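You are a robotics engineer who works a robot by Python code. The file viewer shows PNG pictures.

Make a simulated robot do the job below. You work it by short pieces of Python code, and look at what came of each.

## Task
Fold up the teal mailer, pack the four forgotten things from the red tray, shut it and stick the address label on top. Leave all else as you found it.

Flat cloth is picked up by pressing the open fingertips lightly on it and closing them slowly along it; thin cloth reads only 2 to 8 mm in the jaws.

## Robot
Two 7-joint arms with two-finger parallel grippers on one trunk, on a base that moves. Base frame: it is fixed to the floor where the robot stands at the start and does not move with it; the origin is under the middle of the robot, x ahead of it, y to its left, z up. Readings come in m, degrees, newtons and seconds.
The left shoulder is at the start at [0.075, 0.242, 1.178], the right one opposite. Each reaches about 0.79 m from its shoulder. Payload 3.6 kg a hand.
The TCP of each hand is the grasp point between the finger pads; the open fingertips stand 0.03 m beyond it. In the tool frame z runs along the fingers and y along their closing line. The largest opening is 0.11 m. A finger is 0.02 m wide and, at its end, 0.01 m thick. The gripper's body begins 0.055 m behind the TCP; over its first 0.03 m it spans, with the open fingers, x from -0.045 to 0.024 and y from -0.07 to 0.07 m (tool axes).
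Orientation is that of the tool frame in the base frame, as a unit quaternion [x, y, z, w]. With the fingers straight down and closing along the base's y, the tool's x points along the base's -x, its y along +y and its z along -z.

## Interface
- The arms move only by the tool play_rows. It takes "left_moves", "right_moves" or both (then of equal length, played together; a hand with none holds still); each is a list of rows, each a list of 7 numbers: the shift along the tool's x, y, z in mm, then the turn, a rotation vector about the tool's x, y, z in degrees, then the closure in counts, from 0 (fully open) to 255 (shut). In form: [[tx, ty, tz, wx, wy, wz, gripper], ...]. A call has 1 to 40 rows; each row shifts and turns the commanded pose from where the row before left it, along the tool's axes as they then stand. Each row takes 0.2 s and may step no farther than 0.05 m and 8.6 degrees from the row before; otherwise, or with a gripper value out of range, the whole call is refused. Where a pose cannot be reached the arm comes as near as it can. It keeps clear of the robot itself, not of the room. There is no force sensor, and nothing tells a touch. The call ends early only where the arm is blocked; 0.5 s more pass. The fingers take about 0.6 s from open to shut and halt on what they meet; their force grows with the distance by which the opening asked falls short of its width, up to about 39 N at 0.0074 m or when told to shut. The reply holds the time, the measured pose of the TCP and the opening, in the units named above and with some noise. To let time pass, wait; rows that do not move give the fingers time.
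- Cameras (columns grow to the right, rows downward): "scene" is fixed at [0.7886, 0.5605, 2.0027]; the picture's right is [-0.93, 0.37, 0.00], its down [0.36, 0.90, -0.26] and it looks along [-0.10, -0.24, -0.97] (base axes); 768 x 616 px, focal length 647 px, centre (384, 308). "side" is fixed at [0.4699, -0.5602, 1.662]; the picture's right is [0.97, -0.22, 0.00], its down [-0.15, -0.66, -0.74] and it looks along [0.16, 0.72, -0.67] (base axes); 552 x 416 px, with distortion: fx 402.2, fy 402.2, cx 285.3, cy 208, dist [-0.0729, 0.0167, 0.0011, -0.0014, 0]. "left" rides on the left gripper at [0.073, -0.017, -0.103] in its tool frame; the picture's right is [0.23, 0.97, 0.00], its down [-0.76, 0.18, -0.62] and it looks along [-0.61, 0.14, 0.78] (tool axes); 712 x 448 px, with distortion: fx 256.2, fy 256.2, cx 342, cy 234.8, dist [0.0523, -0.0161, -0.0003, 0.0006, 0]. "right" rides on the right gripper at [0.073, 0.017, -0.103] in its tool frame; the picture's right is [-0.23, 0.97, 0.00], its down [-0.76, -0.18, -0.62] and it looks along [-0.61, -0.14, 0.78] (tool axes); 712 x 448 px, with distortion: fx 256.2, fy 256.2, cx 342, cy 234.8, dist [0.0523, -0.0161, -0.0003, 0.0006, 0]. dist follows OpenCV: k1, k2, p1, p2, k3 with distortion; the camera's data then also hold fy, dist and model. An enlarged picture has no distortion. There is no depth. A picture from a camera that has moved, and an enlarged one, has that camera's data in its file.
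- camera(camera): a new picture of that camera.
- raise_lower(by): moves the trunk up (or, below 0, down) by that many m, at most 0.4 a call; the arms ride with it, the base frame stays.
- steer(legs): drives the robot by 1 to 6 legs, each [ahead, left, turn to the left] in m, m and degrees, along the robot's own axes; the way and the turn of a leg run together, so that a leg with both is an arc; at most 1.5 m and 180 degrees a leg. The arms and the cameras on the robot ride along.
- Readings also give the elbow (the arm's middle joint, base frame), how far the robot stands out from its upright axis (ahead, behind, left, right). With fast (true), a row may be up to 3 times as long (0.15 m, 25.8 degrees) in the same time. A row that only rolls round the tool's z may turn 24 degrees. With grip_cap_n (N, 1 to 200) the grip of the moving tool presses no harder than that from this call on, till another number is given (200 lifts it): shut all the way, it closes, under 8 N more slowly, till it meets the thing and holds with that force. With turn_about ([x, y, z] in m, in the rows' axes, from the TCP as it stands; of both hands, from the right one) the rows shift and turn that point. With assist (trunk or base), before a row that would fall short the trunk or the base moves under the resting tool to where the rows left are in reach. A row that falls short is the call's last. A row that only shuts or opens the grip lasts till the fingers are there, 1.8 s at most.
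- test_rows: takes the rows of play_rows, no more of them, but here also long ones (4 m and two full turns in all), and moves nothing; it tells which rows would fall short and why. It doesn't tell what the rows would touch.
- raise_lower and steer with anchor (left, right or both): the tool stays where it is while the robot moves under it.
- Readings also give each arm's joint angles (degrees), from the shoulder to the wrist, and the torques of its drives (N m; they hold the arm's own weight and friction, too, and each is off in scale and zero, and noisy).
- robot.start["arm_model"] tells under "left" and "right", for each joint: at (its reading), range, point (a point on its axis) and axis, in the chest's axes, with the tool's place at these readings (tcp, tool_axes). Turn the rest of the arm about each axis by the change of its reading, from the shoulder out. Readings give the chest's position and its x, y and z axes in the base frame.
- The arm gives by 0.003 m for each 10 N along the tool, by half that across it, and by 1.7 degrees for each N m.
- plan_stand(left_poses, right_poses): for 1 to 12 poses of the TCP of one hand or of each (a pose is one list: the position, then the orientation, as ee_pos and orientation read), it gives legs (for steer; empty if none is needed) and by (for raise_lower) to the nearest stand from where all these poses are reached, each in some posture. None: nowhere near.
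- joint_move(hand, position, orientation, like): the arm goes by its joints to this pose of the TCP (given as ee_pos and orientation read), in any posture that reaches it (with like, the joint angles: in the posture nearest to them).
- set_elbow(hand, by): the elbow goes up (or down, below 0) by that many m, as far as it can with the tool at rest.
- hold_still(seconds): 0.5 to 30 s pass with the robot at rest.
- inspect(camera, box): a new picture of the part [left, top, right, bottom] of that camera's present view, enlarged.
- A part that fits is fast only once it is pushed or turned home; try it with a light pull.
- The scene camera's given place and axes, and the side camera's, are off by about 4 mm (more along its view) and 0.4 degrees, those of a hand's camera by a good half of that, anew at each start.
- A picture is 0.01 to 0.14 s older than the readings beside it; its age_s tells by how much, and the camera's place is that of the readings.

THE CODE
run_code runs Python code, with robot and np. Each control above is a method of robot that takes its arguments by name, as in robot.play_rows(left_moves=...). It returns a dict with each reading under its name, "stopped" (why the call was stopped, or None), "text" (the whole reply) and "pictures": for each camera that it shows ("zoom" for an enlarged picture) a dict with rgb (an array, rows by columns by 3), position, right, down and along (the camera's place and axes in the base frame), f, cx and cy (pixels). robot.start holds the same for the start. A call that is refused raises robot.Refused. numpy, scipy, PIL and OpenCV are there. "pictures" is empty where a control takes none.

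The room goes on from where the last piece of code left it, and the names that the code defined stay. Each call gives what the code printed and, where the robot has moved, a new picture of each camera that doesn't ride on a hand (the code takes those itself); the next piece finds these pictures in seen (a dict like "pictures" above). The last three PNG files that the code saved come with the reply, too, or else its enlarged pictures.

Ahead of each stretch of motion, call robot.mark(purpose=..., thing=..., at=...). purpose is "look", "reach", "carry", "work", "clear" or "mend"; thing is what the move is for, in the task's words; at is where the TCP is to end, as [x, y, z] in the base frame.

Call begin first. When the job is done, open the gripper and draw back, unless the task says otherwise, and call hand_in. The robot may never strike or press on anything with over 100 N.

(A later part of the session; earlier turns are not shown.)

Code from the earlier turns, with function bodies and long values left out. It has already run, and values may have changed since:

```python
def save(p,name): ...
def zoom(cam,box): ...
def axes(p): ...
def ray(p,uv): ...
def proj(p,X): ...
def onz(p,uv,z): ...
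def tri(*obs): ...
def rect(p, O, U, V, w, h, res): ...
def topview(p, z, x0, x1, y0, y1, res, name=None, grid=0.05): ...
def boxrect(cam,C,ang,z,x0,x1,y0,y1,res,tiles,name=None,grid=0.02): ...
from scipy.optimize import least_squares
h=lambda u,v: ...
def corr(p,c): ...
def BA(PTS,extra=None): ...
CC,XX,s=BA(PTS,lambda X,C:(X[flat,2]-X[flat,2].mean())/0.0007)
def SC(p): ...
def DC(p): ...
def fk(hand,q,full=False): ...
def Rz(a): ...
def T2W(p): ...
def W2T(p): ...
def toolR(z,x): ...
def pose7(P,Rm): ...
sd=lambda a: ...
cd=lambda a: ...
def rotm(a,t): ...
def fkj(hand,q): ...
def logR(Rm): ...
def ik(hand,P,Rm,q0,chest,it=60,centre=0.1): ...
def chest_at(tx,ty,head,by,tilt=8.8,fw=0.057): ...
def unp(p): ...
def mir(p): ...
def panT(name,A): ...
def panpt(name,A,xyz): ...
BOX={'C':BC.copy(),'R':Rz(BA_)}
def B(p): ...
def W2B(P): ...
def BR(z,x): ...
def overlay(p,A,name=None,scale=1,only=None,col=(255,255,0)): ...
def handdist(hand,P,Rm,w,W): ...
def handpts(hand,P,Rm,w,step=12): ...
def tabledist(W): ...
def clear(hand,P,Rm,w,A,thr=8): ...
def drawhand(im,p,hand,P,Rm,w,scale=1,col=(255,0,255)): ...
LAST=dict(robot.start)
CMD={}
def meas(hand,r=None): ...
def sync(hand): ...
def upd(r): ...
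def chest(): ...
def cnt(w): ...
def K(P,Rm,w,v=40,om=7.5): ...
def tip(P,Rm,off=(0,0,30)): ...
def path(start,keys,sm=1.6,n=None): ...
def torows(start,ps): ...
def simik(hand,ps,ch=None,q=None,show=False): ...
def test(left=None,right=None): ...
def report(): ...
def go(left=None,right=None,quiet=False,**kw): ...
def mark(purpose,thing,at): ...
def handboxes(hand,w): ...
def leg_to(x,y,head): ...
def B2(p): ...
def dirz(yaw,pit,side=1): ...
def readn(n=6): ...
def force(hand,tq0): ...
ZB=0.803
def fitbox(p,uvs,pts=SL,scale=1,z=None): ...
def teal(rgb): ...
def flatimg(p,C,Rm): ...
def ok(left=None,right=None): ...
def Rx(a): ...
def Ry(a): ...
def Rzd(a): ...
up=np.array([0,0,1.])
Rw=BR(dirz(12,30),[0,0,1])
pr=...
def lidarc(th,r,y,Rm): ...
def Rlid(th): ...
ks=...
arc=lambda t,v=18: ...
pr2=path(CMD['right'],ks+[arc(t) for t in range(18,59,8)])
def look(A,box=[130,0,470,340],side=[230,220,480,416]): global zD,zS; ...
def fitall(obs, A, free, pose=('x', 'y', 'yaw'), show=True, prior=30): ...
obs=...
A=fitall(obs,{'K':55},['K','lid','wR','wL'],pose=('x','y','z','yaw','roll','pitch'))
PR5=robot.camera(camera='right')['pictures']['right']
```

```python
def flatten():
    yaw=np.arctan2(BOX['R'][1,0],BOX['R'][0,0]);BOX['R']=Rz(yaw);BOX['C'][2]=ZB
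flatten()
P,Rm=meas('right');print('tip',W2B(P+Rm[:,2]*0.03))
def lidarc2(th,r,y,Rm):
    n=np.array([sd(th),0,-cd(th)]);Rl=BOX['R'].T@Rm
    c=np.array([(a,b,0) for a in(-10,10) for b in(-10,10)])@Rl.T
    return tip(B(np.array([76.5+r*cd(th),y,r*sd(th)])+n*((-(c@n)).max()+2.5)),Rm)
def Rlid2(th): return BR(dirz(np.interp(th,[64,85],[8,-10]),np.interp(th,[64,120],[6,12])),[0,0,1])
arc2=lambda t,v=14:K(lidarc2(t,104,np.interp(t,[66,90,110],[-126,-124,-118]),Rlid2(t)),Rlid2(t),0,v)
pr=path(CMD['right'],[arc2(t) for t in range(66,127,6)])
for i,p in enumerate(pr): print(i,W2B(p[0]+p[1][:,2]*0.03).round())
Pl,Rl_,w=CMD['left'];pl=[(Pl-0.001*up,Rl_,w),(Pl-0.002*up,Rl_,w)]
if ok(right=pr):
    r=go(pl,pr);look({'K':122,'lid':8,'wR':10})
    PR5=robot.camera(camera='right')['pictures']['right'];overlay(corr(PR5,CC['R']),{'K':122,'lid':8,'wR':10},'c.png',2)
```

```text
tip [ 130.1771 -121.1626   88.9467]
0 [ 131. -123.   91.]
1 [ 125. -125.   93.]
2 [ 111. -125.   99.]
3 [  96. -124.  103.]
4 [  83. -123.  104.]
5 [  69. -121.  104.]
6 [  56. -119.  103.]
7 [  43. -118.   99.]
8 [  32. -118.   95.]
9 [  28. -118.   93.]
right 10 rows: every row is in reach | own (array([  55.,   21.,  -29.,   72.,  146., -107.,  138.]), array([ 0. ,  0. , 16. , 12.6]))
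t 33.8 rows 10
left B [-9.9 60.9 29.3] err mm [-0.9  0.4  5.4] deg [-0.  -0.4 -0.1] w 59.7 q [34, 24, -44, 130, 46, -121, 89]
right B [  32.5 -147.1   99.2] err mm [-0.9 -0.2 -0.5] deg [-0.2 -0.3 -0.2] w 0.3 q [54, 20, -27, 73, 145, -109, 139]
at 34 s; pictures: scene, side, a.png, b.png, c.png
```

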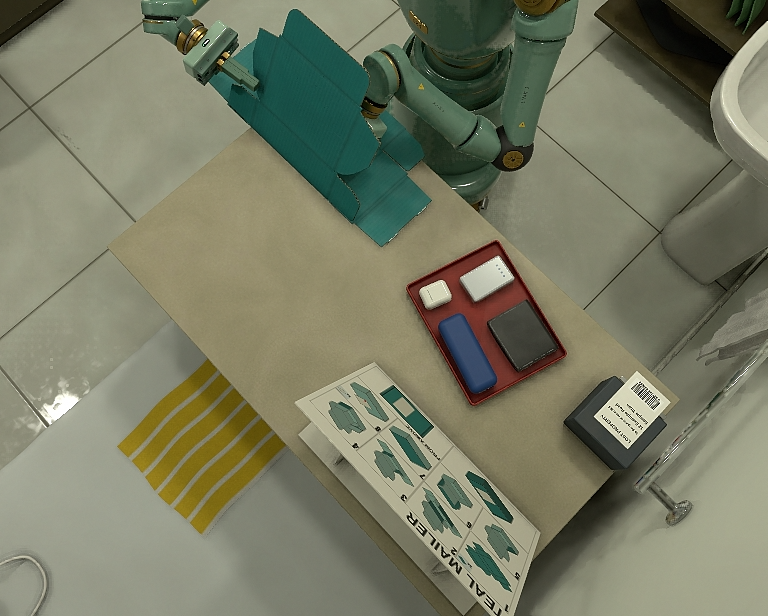

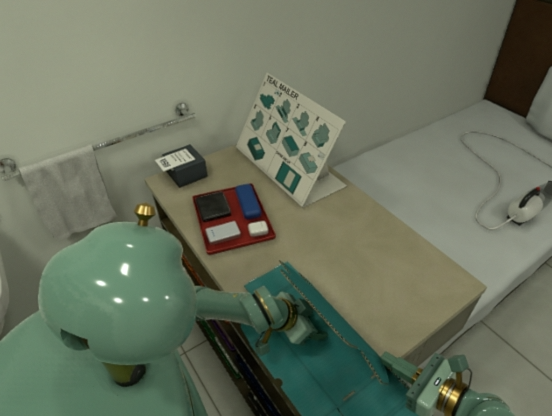

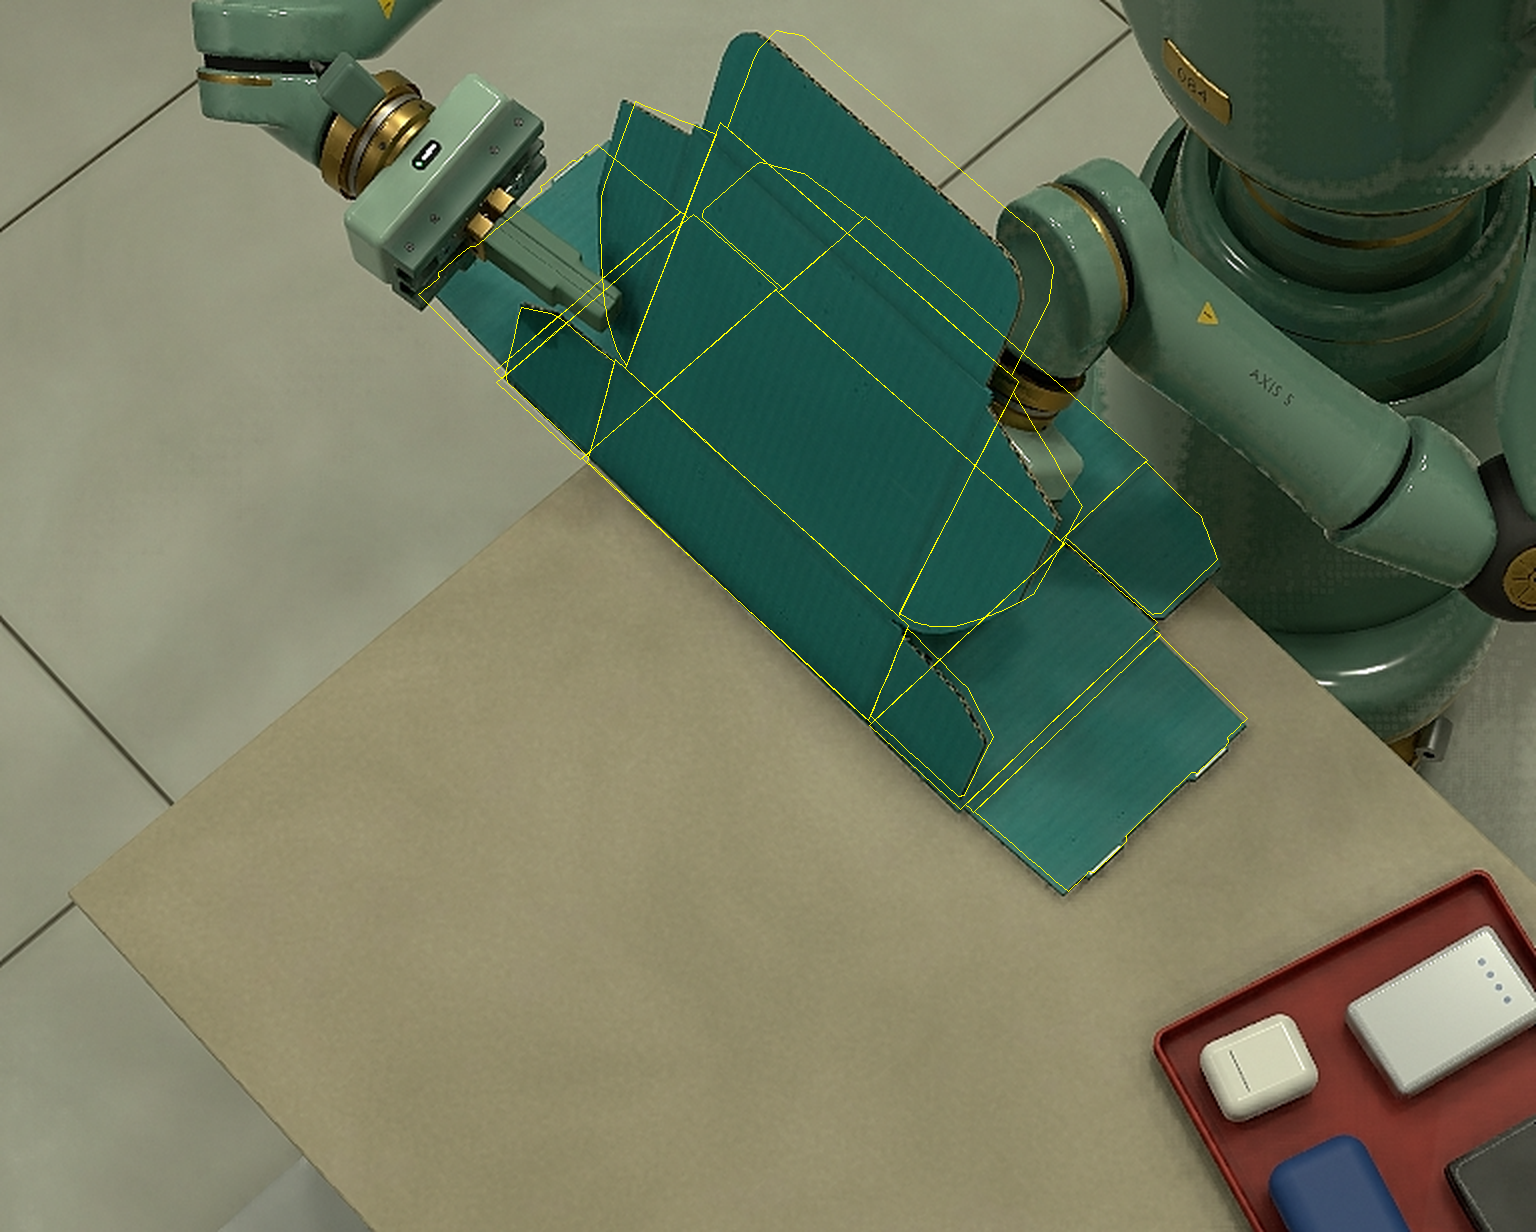

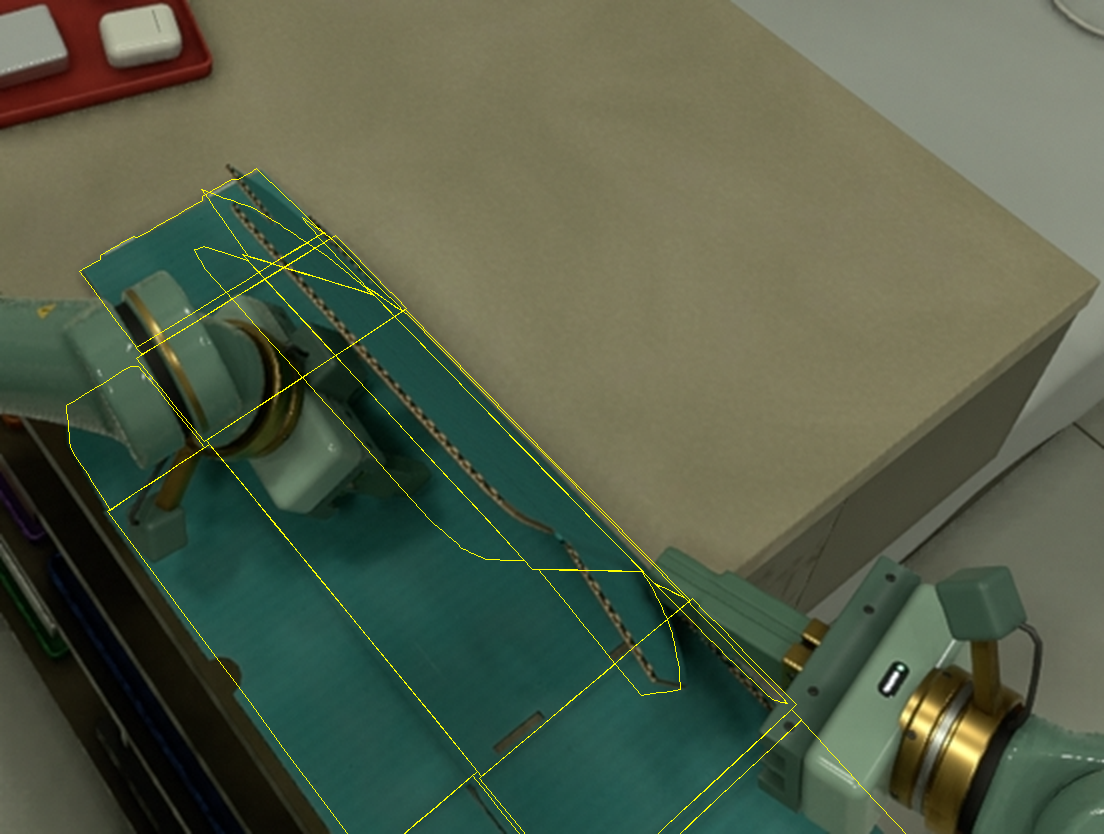

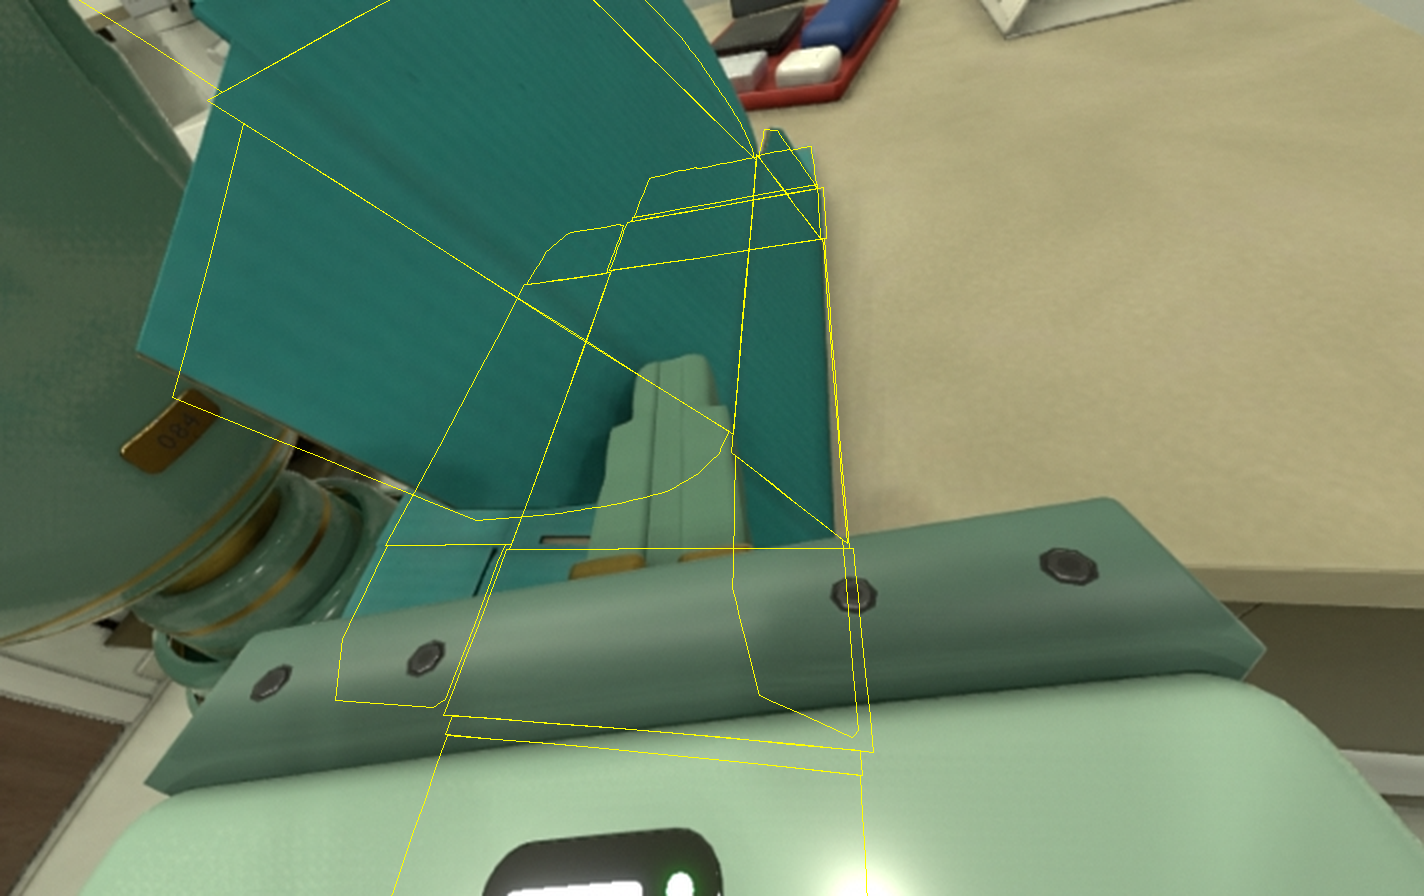

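```python
pr=path(CMD['right'],[arc2(t,18) for t in range(120,83,-6)])
if ok(right=pr):
    mark('clear','teal mailer back wall',pr[-1][0])
    r=go(right=pr);A={'K':100,'lid':0,'wR':10};look(A)
    PR5=robot.camera(camera='right')['pictures']['right'];overlay(corr(PR5,CC['R']),A,'c.png',2)
```

```text
right 6 rows: every row is in reach | own (array([  70.,    8.,  -22.,   35.,  147., -123.,  131.]), array([ 0. ,  0. , 14. ,  9.3]))
t 36.0 rows 6
left B [-9.8 60.8 29.3] err mm [-0.8  0.4  5.4] deg [-0.  -0.4 -0.1] w 59.7 q [34, 24, -44, 130, 45, -121, 89]
right B [ 106.9 -153.   106. ] err mm [ 1.3  0.8 -0.3] deg [-0.1 -0.4  0. ] w 0.3 q [70, 9, -25, 36, 149, -121, 130]
at 36 s; pictures: scene, side, a.png, b.png, c.png
```

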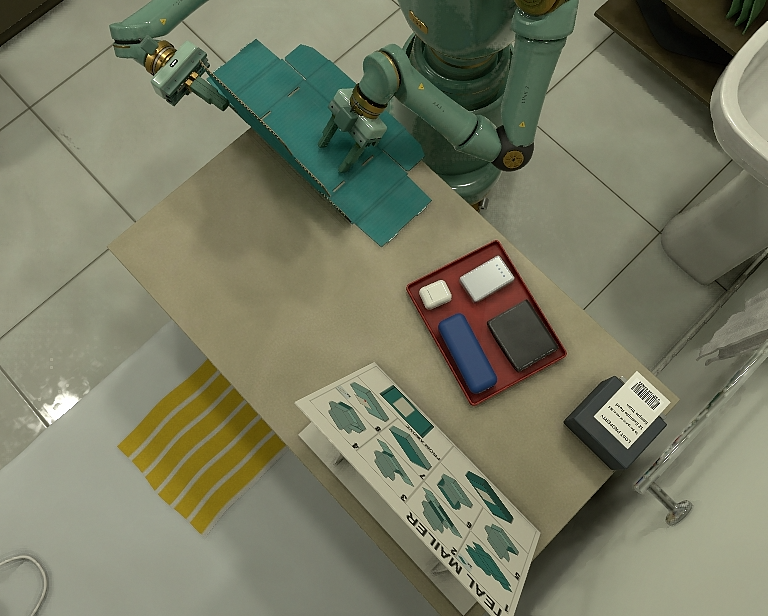

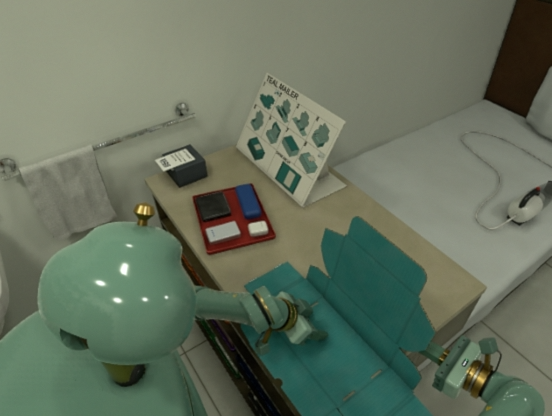

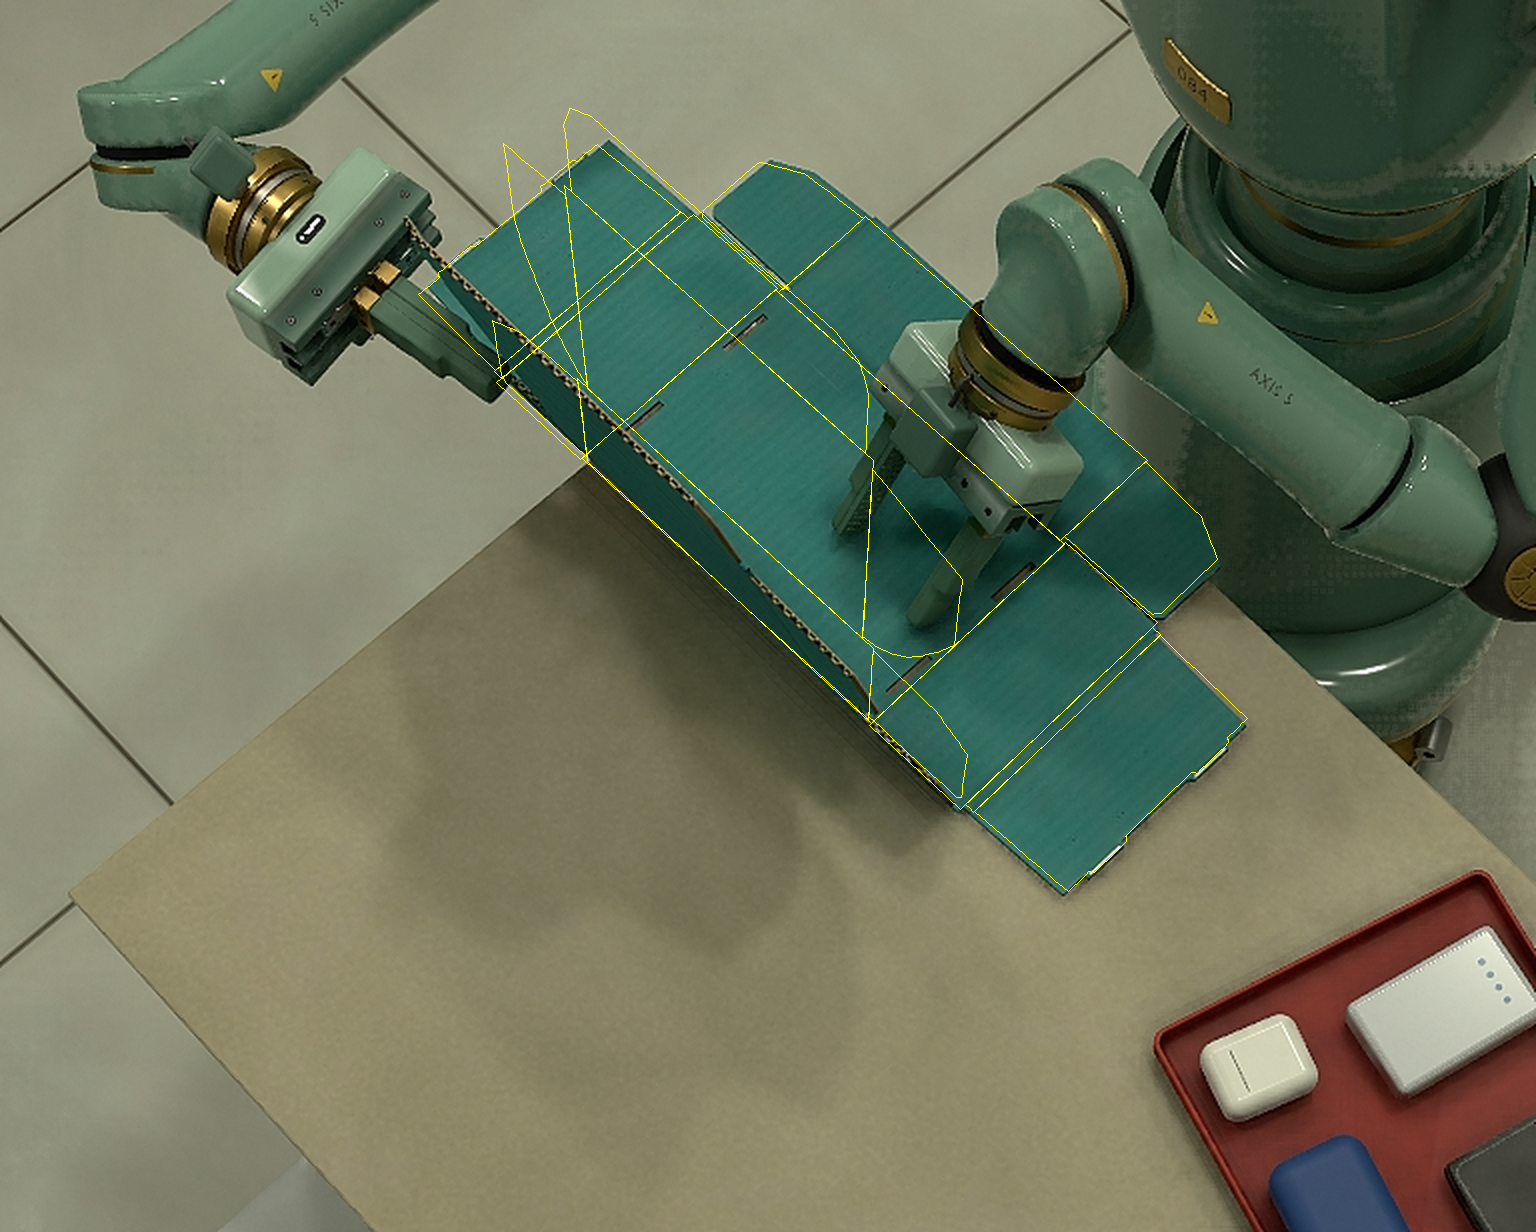

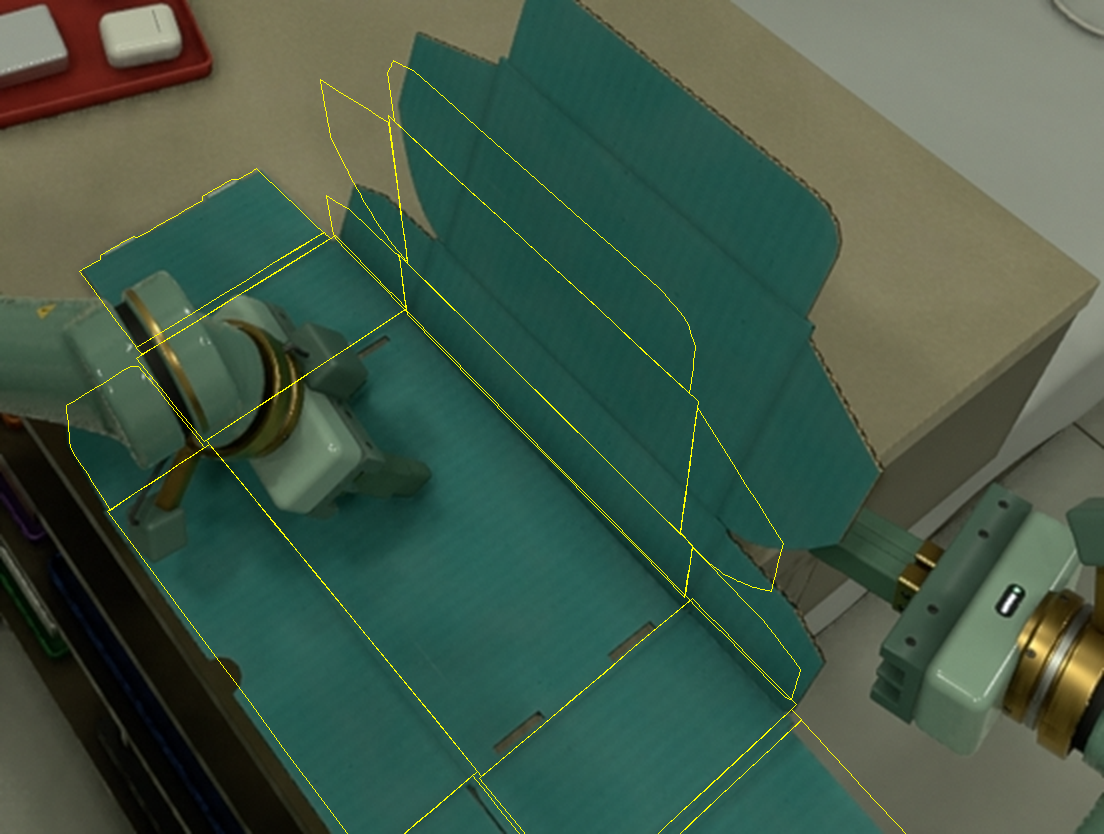

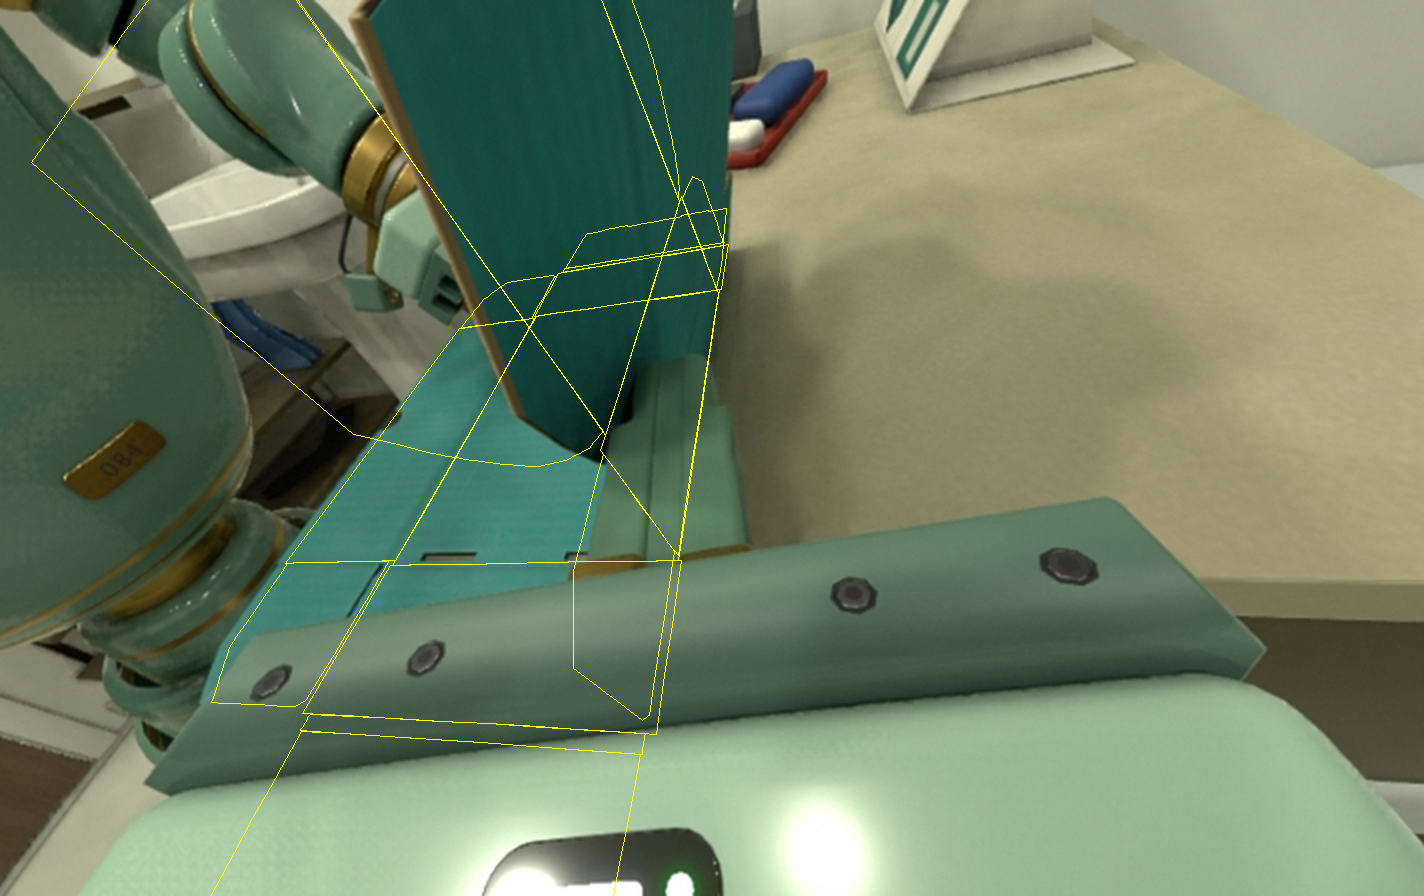

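```python
PR5c=corr(PR5,CC['R'])
obs=[(zS,2,'base',(-41,-112),(745,332)),(zS,2,'base',(-41,112),(1013,581)),(zS,2,'base',(41,112),(908,675)),
(zD,2,'base',(-41,-112),(519,732)),(zD,2,'base',(41,-112),(632,641)),(zD,2,'base',(41,112),(373,347)),(zD,2,'lid',(297.5,-107),(812,324)),(zD,2,'lid',(148,-107),(722,522)),(zD,2,'wR',(269,-169),(880,471)),(zD,2,'wR',(213,-169),(838,543)),(zD,2,'wL',(269,169),(418,35)),(zD,2,'lid',(297.5,107),(502,59)),(zS,2,'lid',(297.5,107),(746,568)),(zS,2,'wL',(269,169),(853,675)),(zD,2,'eKR',(130,-187),(823,662)),(zD,2,'eKL',(130,187),(354,186)),(zD,2,'K',(148,115),(436,238)),(PR5c,2,'wR',(269,-169),(358,18)),(PR5c,2,'wR',(213,-169),(518,418))]
A=fitall(obs,{'K':80,'wR':15},['K','lid','wR','wL'])
overlay(zD,A,'b.png',2);overlay(PR5c,A,'c.png',2)
print(clear('right',*meas('right'),0,A,10))
```

```text
pose {'x': -1.8, 'y': -2.3, 'yaw': -1.4} {'K': 79.2, 'wR': 9.5, 'lid': 0.5, 'wL': 0.4} T [0.1218 0.1113 0.803 ] yaw 22.7 
res [[-1.0, -3.0], [-1.0, -3.0], [-2.0, -3.0], [-1.0, -2.0], [1.0, -2.0], [-3.0, 1.0], [0.0, 1.0], [-9.0, -5.0], [3.0, -3.0], [1.0, -2.0], [1.0, -5.0], [1.0, -4.0], [-0.0, -4.0], [-1.0, -4.0], [-1.0, -2.0], [2.0, -3.0], [-0.0, -0.0], [-0.0, 2.0], [-1.0, -1.0]]
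['wR/f- 3']
at 36 s; pictures: b.png, c.png
```

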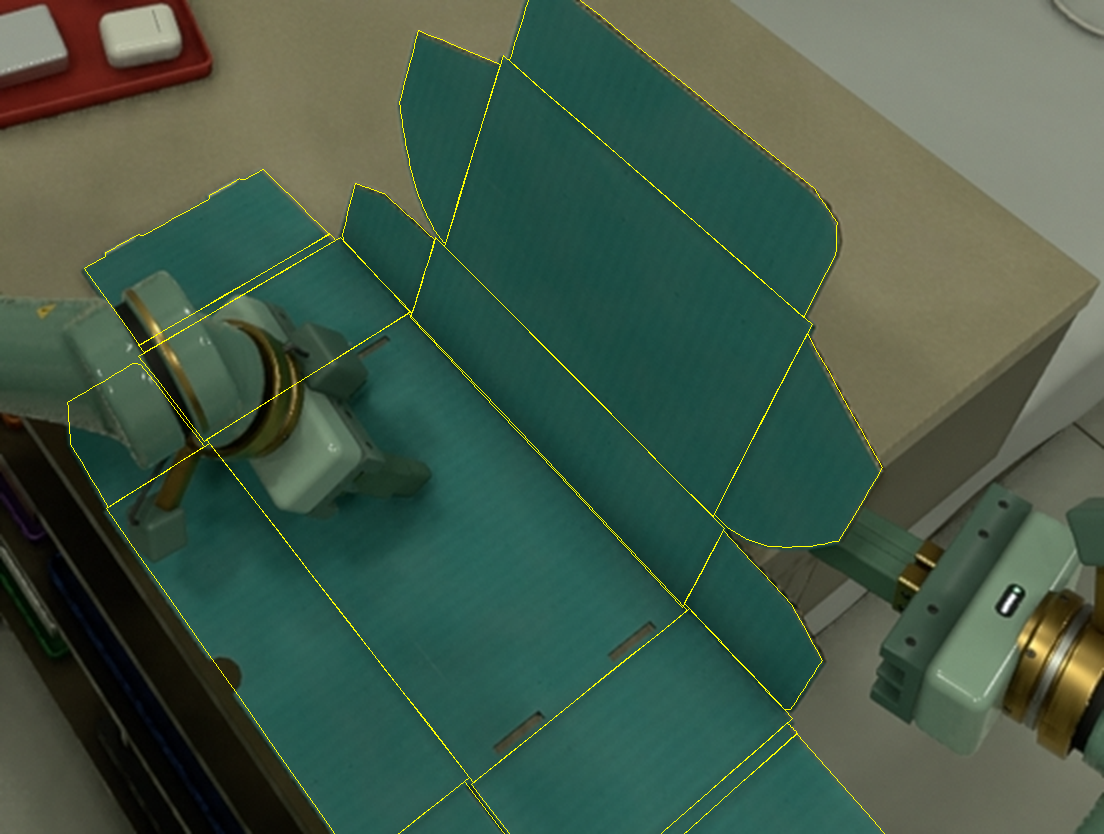

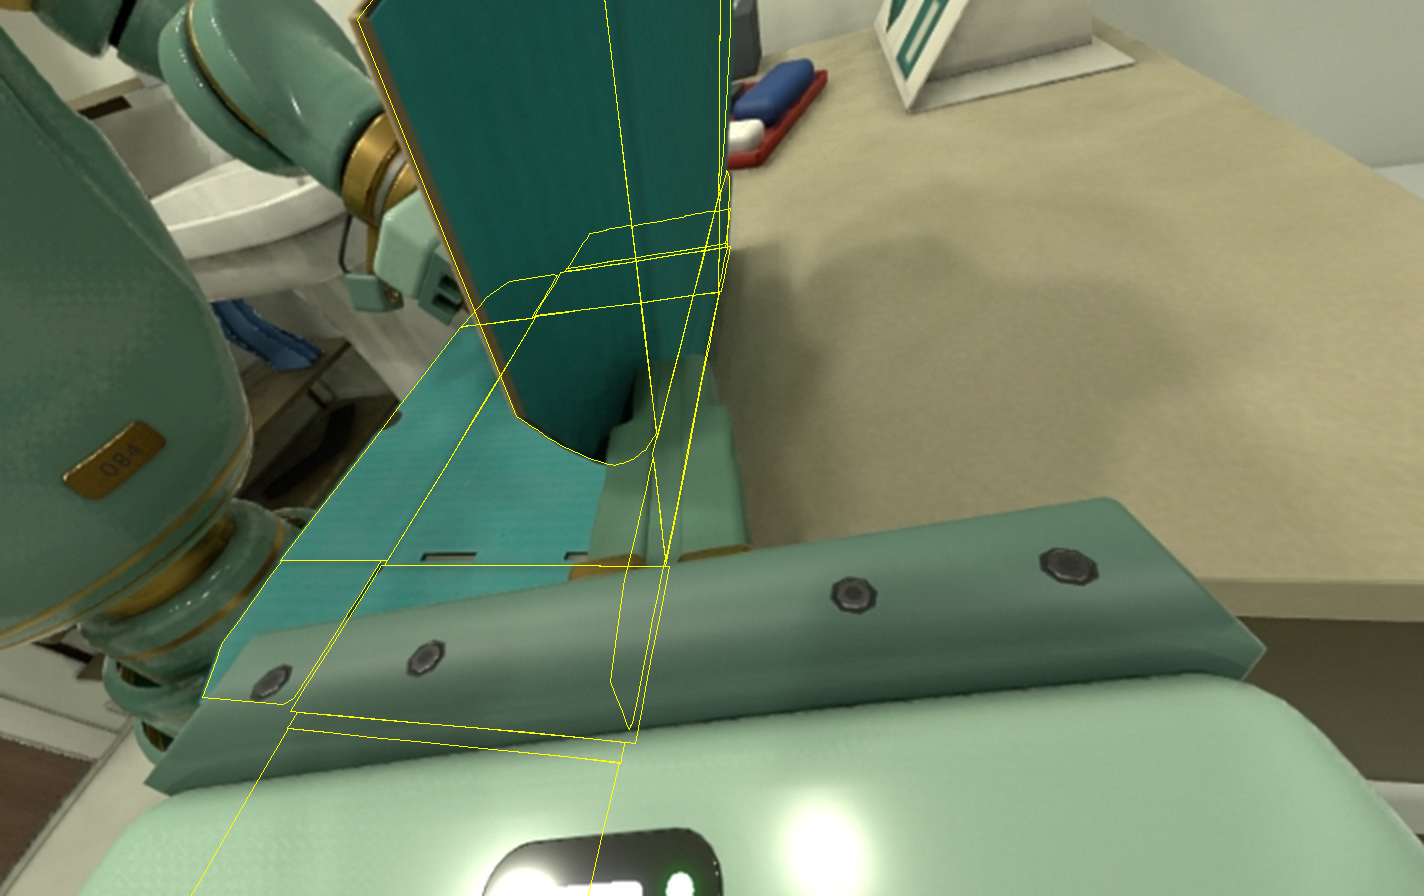

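```python
def Rlid3(th): return BR(dirz(np.interp(th,[55,84],[8,-9]),np.interp(th,[55,84],[14,8])),[0,0,1])
pr=path(CMD['right'],[K(lidarc2(t,104,-126,Rlid3(t)),Rlid3(t),0,14) for t in range(76,51,-6)])
if ok(right=pr):
    r=go(right=pr);A={'K':70,'lid':0,'wR':8};look(A)
    PR5=robot.camera(camera='right')['pictures']['right'];overlay(corr(PR5,CC['R']),A,'c.png',2)
```

```text
right 6 rows: every row is in reach | own (array([ 62.,  10., -17.,  49., 124., -98., 128.]), array([ 0. ,  0. , 18.7,  6.3]))
t 37.5 rows 6
left B [-8.8 62.  29.3] err mm [-0.8  0.3  5.4] deg [-0.  -0.4 -0.1] w 59.7 q [34, 24, -44, 130, 45, -121, 89]
right B [ 149.2 -154.3   79.3] err mm [ 0.1  0.5 -0.1] deg [-0.4 -0.4  0. ] w 0.3 q [63, 12, -23, 50, 128, -94, 126]
at 38 s; pictures: scene, side, a.png, b.png, c.png
```

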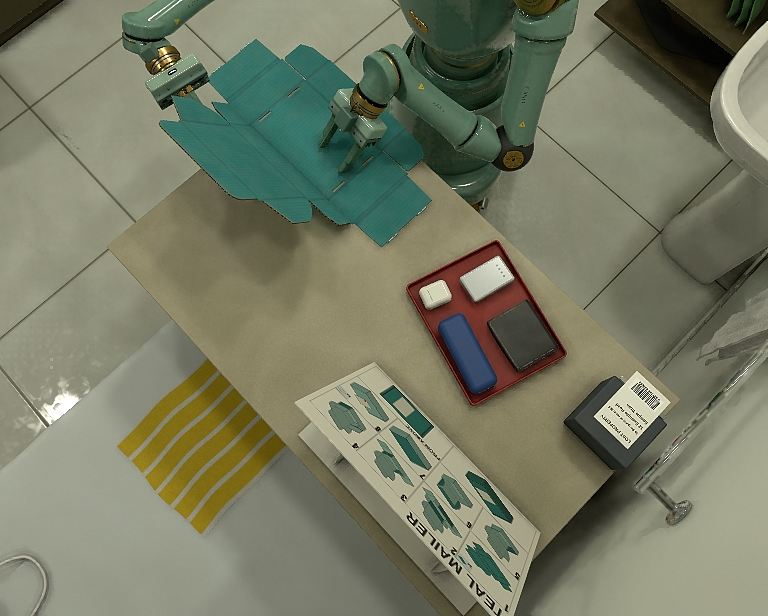

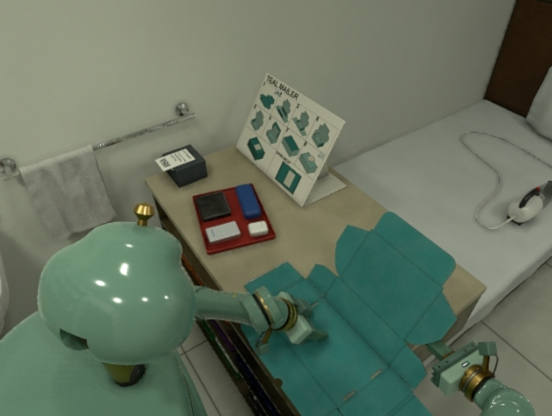

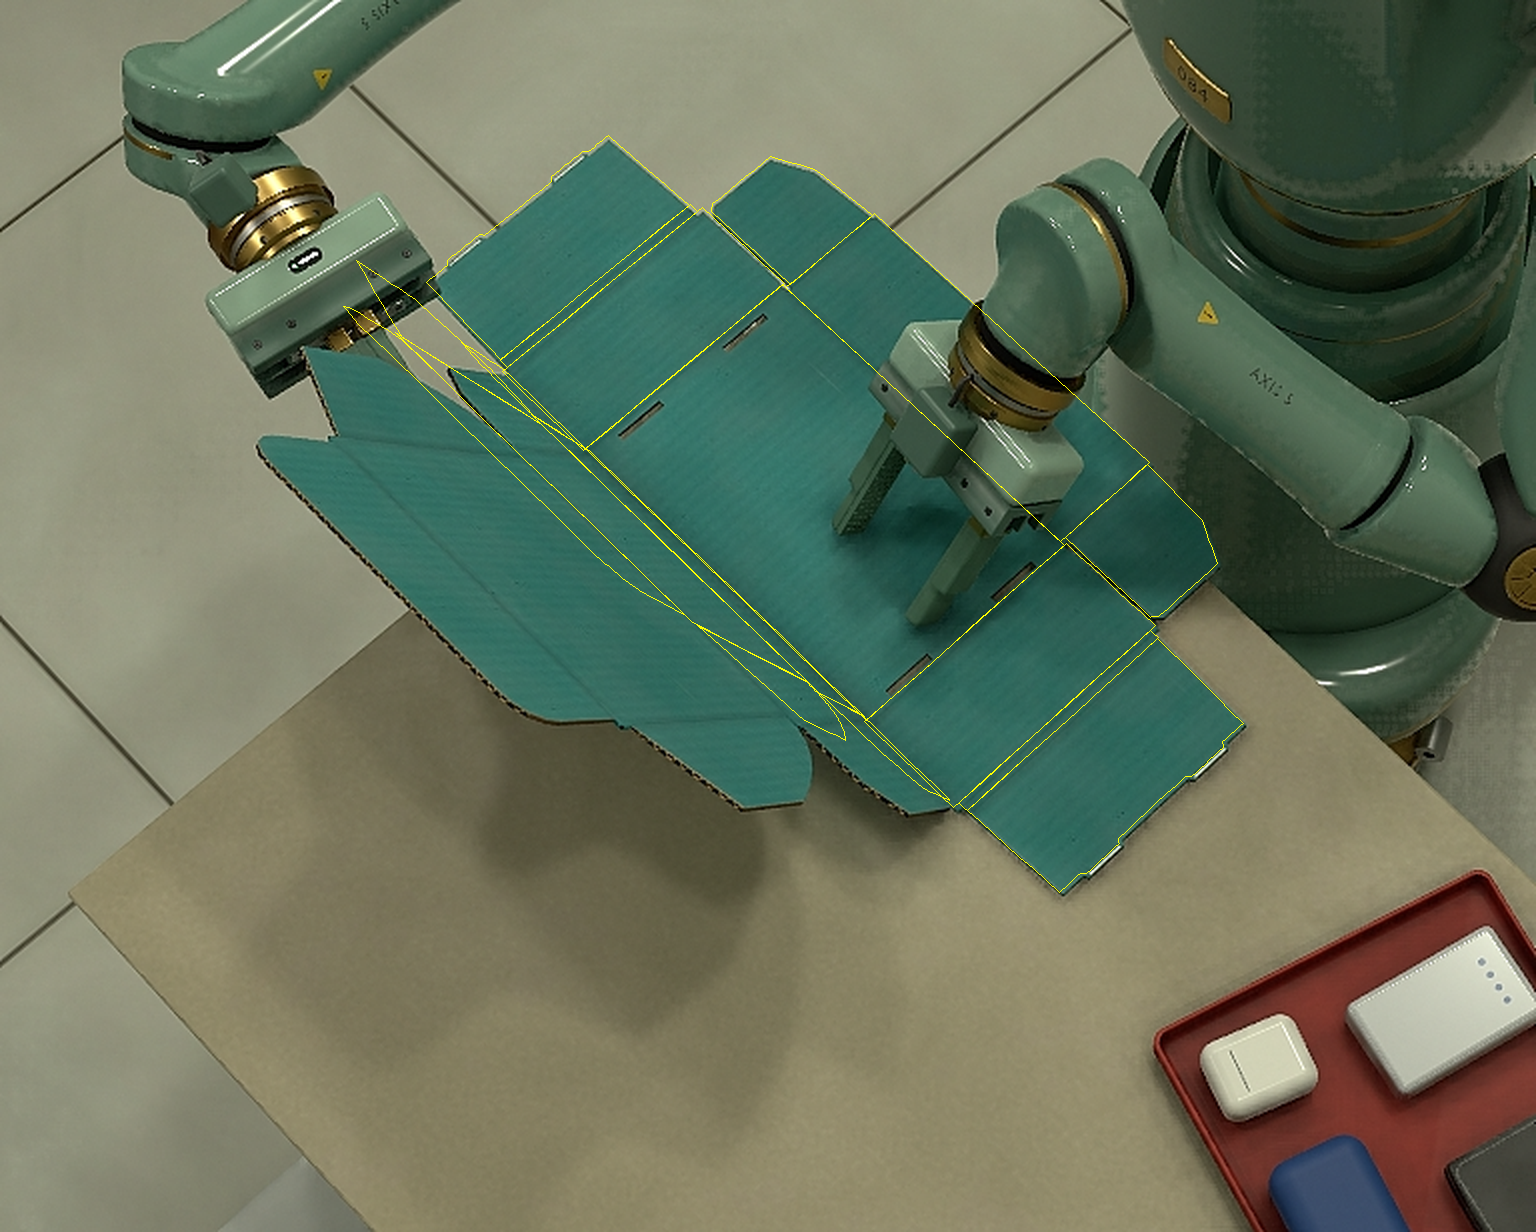

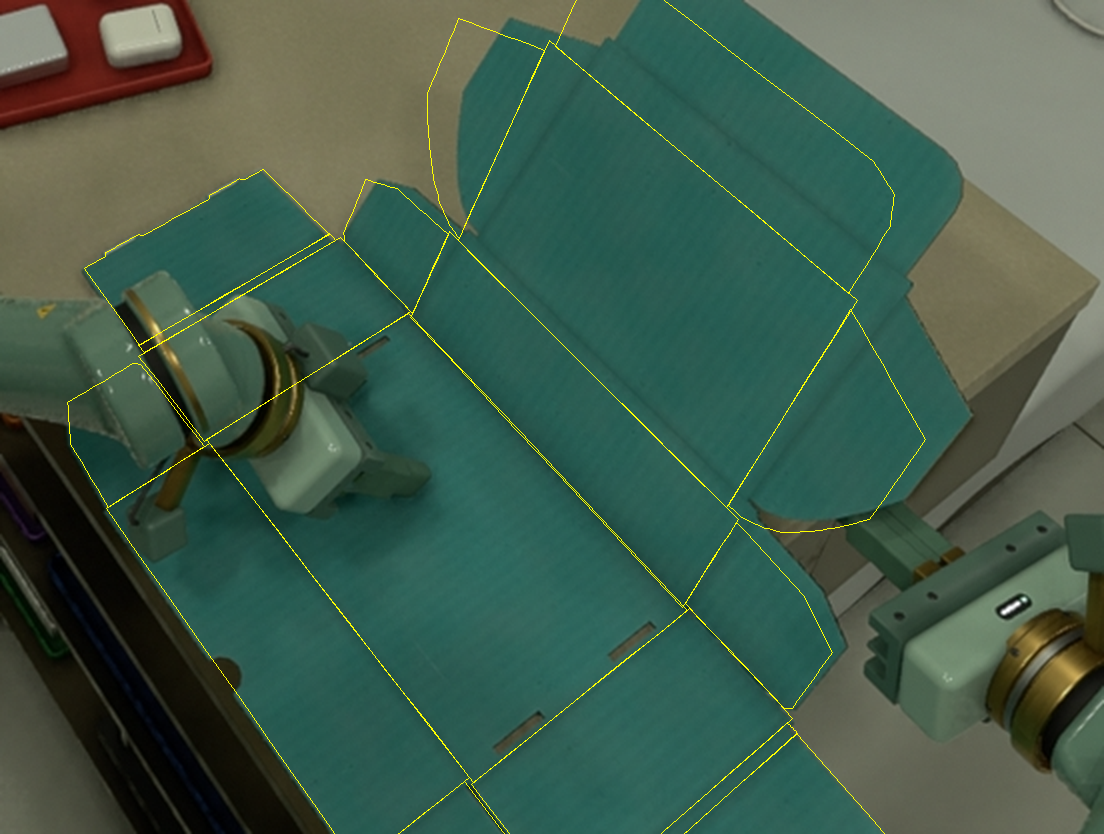

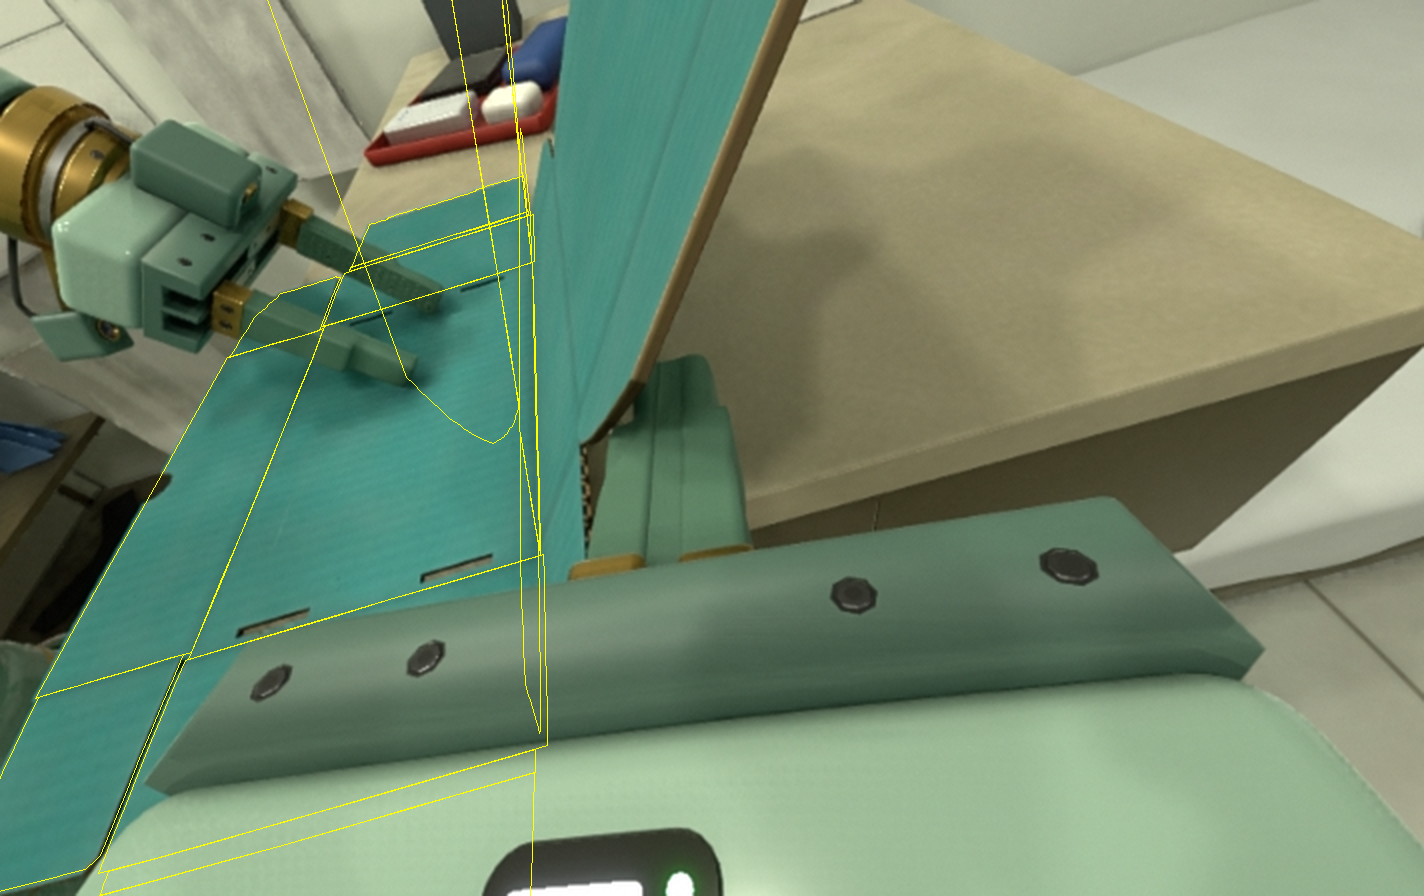

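```python
PR5c=corr(PR5,CC['R'])
obs=[(zS,2,'base',(-41,-112),(745,332)),(zS,2,'base',(-41,112),(1013,581)),(zS,2,'base',(41,112),(908,675)),(zS,2,'base',(41,-112),(641,420)),
(zD,2,'base',(-41,-112),(519,732)),(zD,2,'base',(41,-112),(632,641)),(zD,2,'base',(41,112),(373,347)),(zD,2,'lid',(297.5,-107),(912,284)),(zD,2,'wR',(269,-169),(970,413)),(zD,2,'wR',(213,-169),(904,498)),(zD,2,'wL',(269,169),(511,19)),(zD,2,'lid',(297.5,107),(607,39)),(zS,2,'lid',(297.5,107),(624,726)),(zS,2,'wL',(269,169),(743,807)),(zS,2,'wR',(269,-169),(306,348)),(zD,2,'eKR',(130,-187),(845,647)),(zD,2,'eKL',(130,187),(379,181)),(zS,2,'eKL',(130,187),(908,813)),(zS,2,'eKR',(130,-187),(450,368)),(PR5c,2,'wR',(213,-169),(634,380))]
A=fitall(obs,{'K':57,'wR':8},['K','lid','wR','wL'])
print(clear('right',*meas('right'),0,A,15))
save(zoom('right',[270,150,390,260]),'a.png')
```

```text
pose {'x': -1.3, 'y': 0.2, 'yaw': 0.1} {'K': 52.2, 'wR': 11.6, 'lid': 2.7, 'wL': 0.4} T [0.1206 0.112  0.803 ] yaw 22.7 
res [[1.0, -4.0], [1.0, -4.0], [1.0, -4.0], [0.0, -4.0], [-3.0, -2.0], [-1.0, -2.0], [-5.0, 1.0], [-1.0, -2.0], [-0.0, -1.0], [-2.0, -1.0], [0.0, -3.0], [2.0, -2.0], [-4.0, -3.0], [-1.0, -1.0], [-3.0, -5.0], [1.0, -4.0], [2.0, -4.0], [-1.0, -1.0], [-2.0, -2.0], [1.0, -1.0]]
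['wR/r- 2']
at 38 s; pictures: a.png
```

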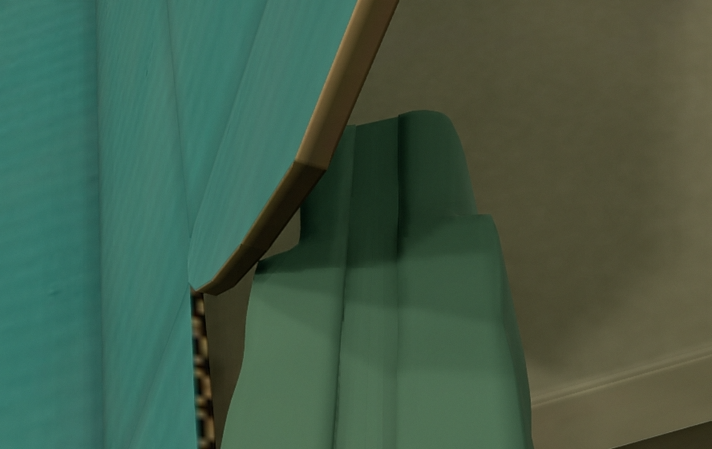

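```python
def Rlid3(th): return BR(dirz(8,14),[0,0,1])
pr=path(CMD['right'],[K(lidarc2(t,104,-128,Rlid3(t)),Rlid3(t),0,14) for t in range(46,27,-6)])
print(clear('right',*pr[-1],{'K':30,'wR':10},12))
if ok(right=pr):
    r=go(right=pr);A={'K':35,'lid':0,'wR':8};look(A)
    PR5=robot.camera(camera='right')['pictures']['right'];overlay(corr(PR5,CC['R']),A,'c.png',2)
```

```text
['wR/f- 6']
right 5 rows: every row is in reach | own (array([  76.,    3.,  -11.,   11.,  120., -101.,  107.]), array([ 0.2,  0. ,  9.4, 10.6]))
t 39.2 rows 5
left B [-7.5 61.4 29.3] err mm [-0.8  0.3  5.4] deg [-0.  -0.4 -0.1] w 59.7 q [34, 24, -44, 130, 45, -121, 89]
right B [ 171.1 -155.2   42.2] err mm [-0.4  1.7 -0.1] deg [-0.4 -0.4 -0.2] w 0.3 q [74, 5, -21, 18, 128, -98, 109]
at 39 s; pictures: scene, side, a.png, b.png, c.png
```

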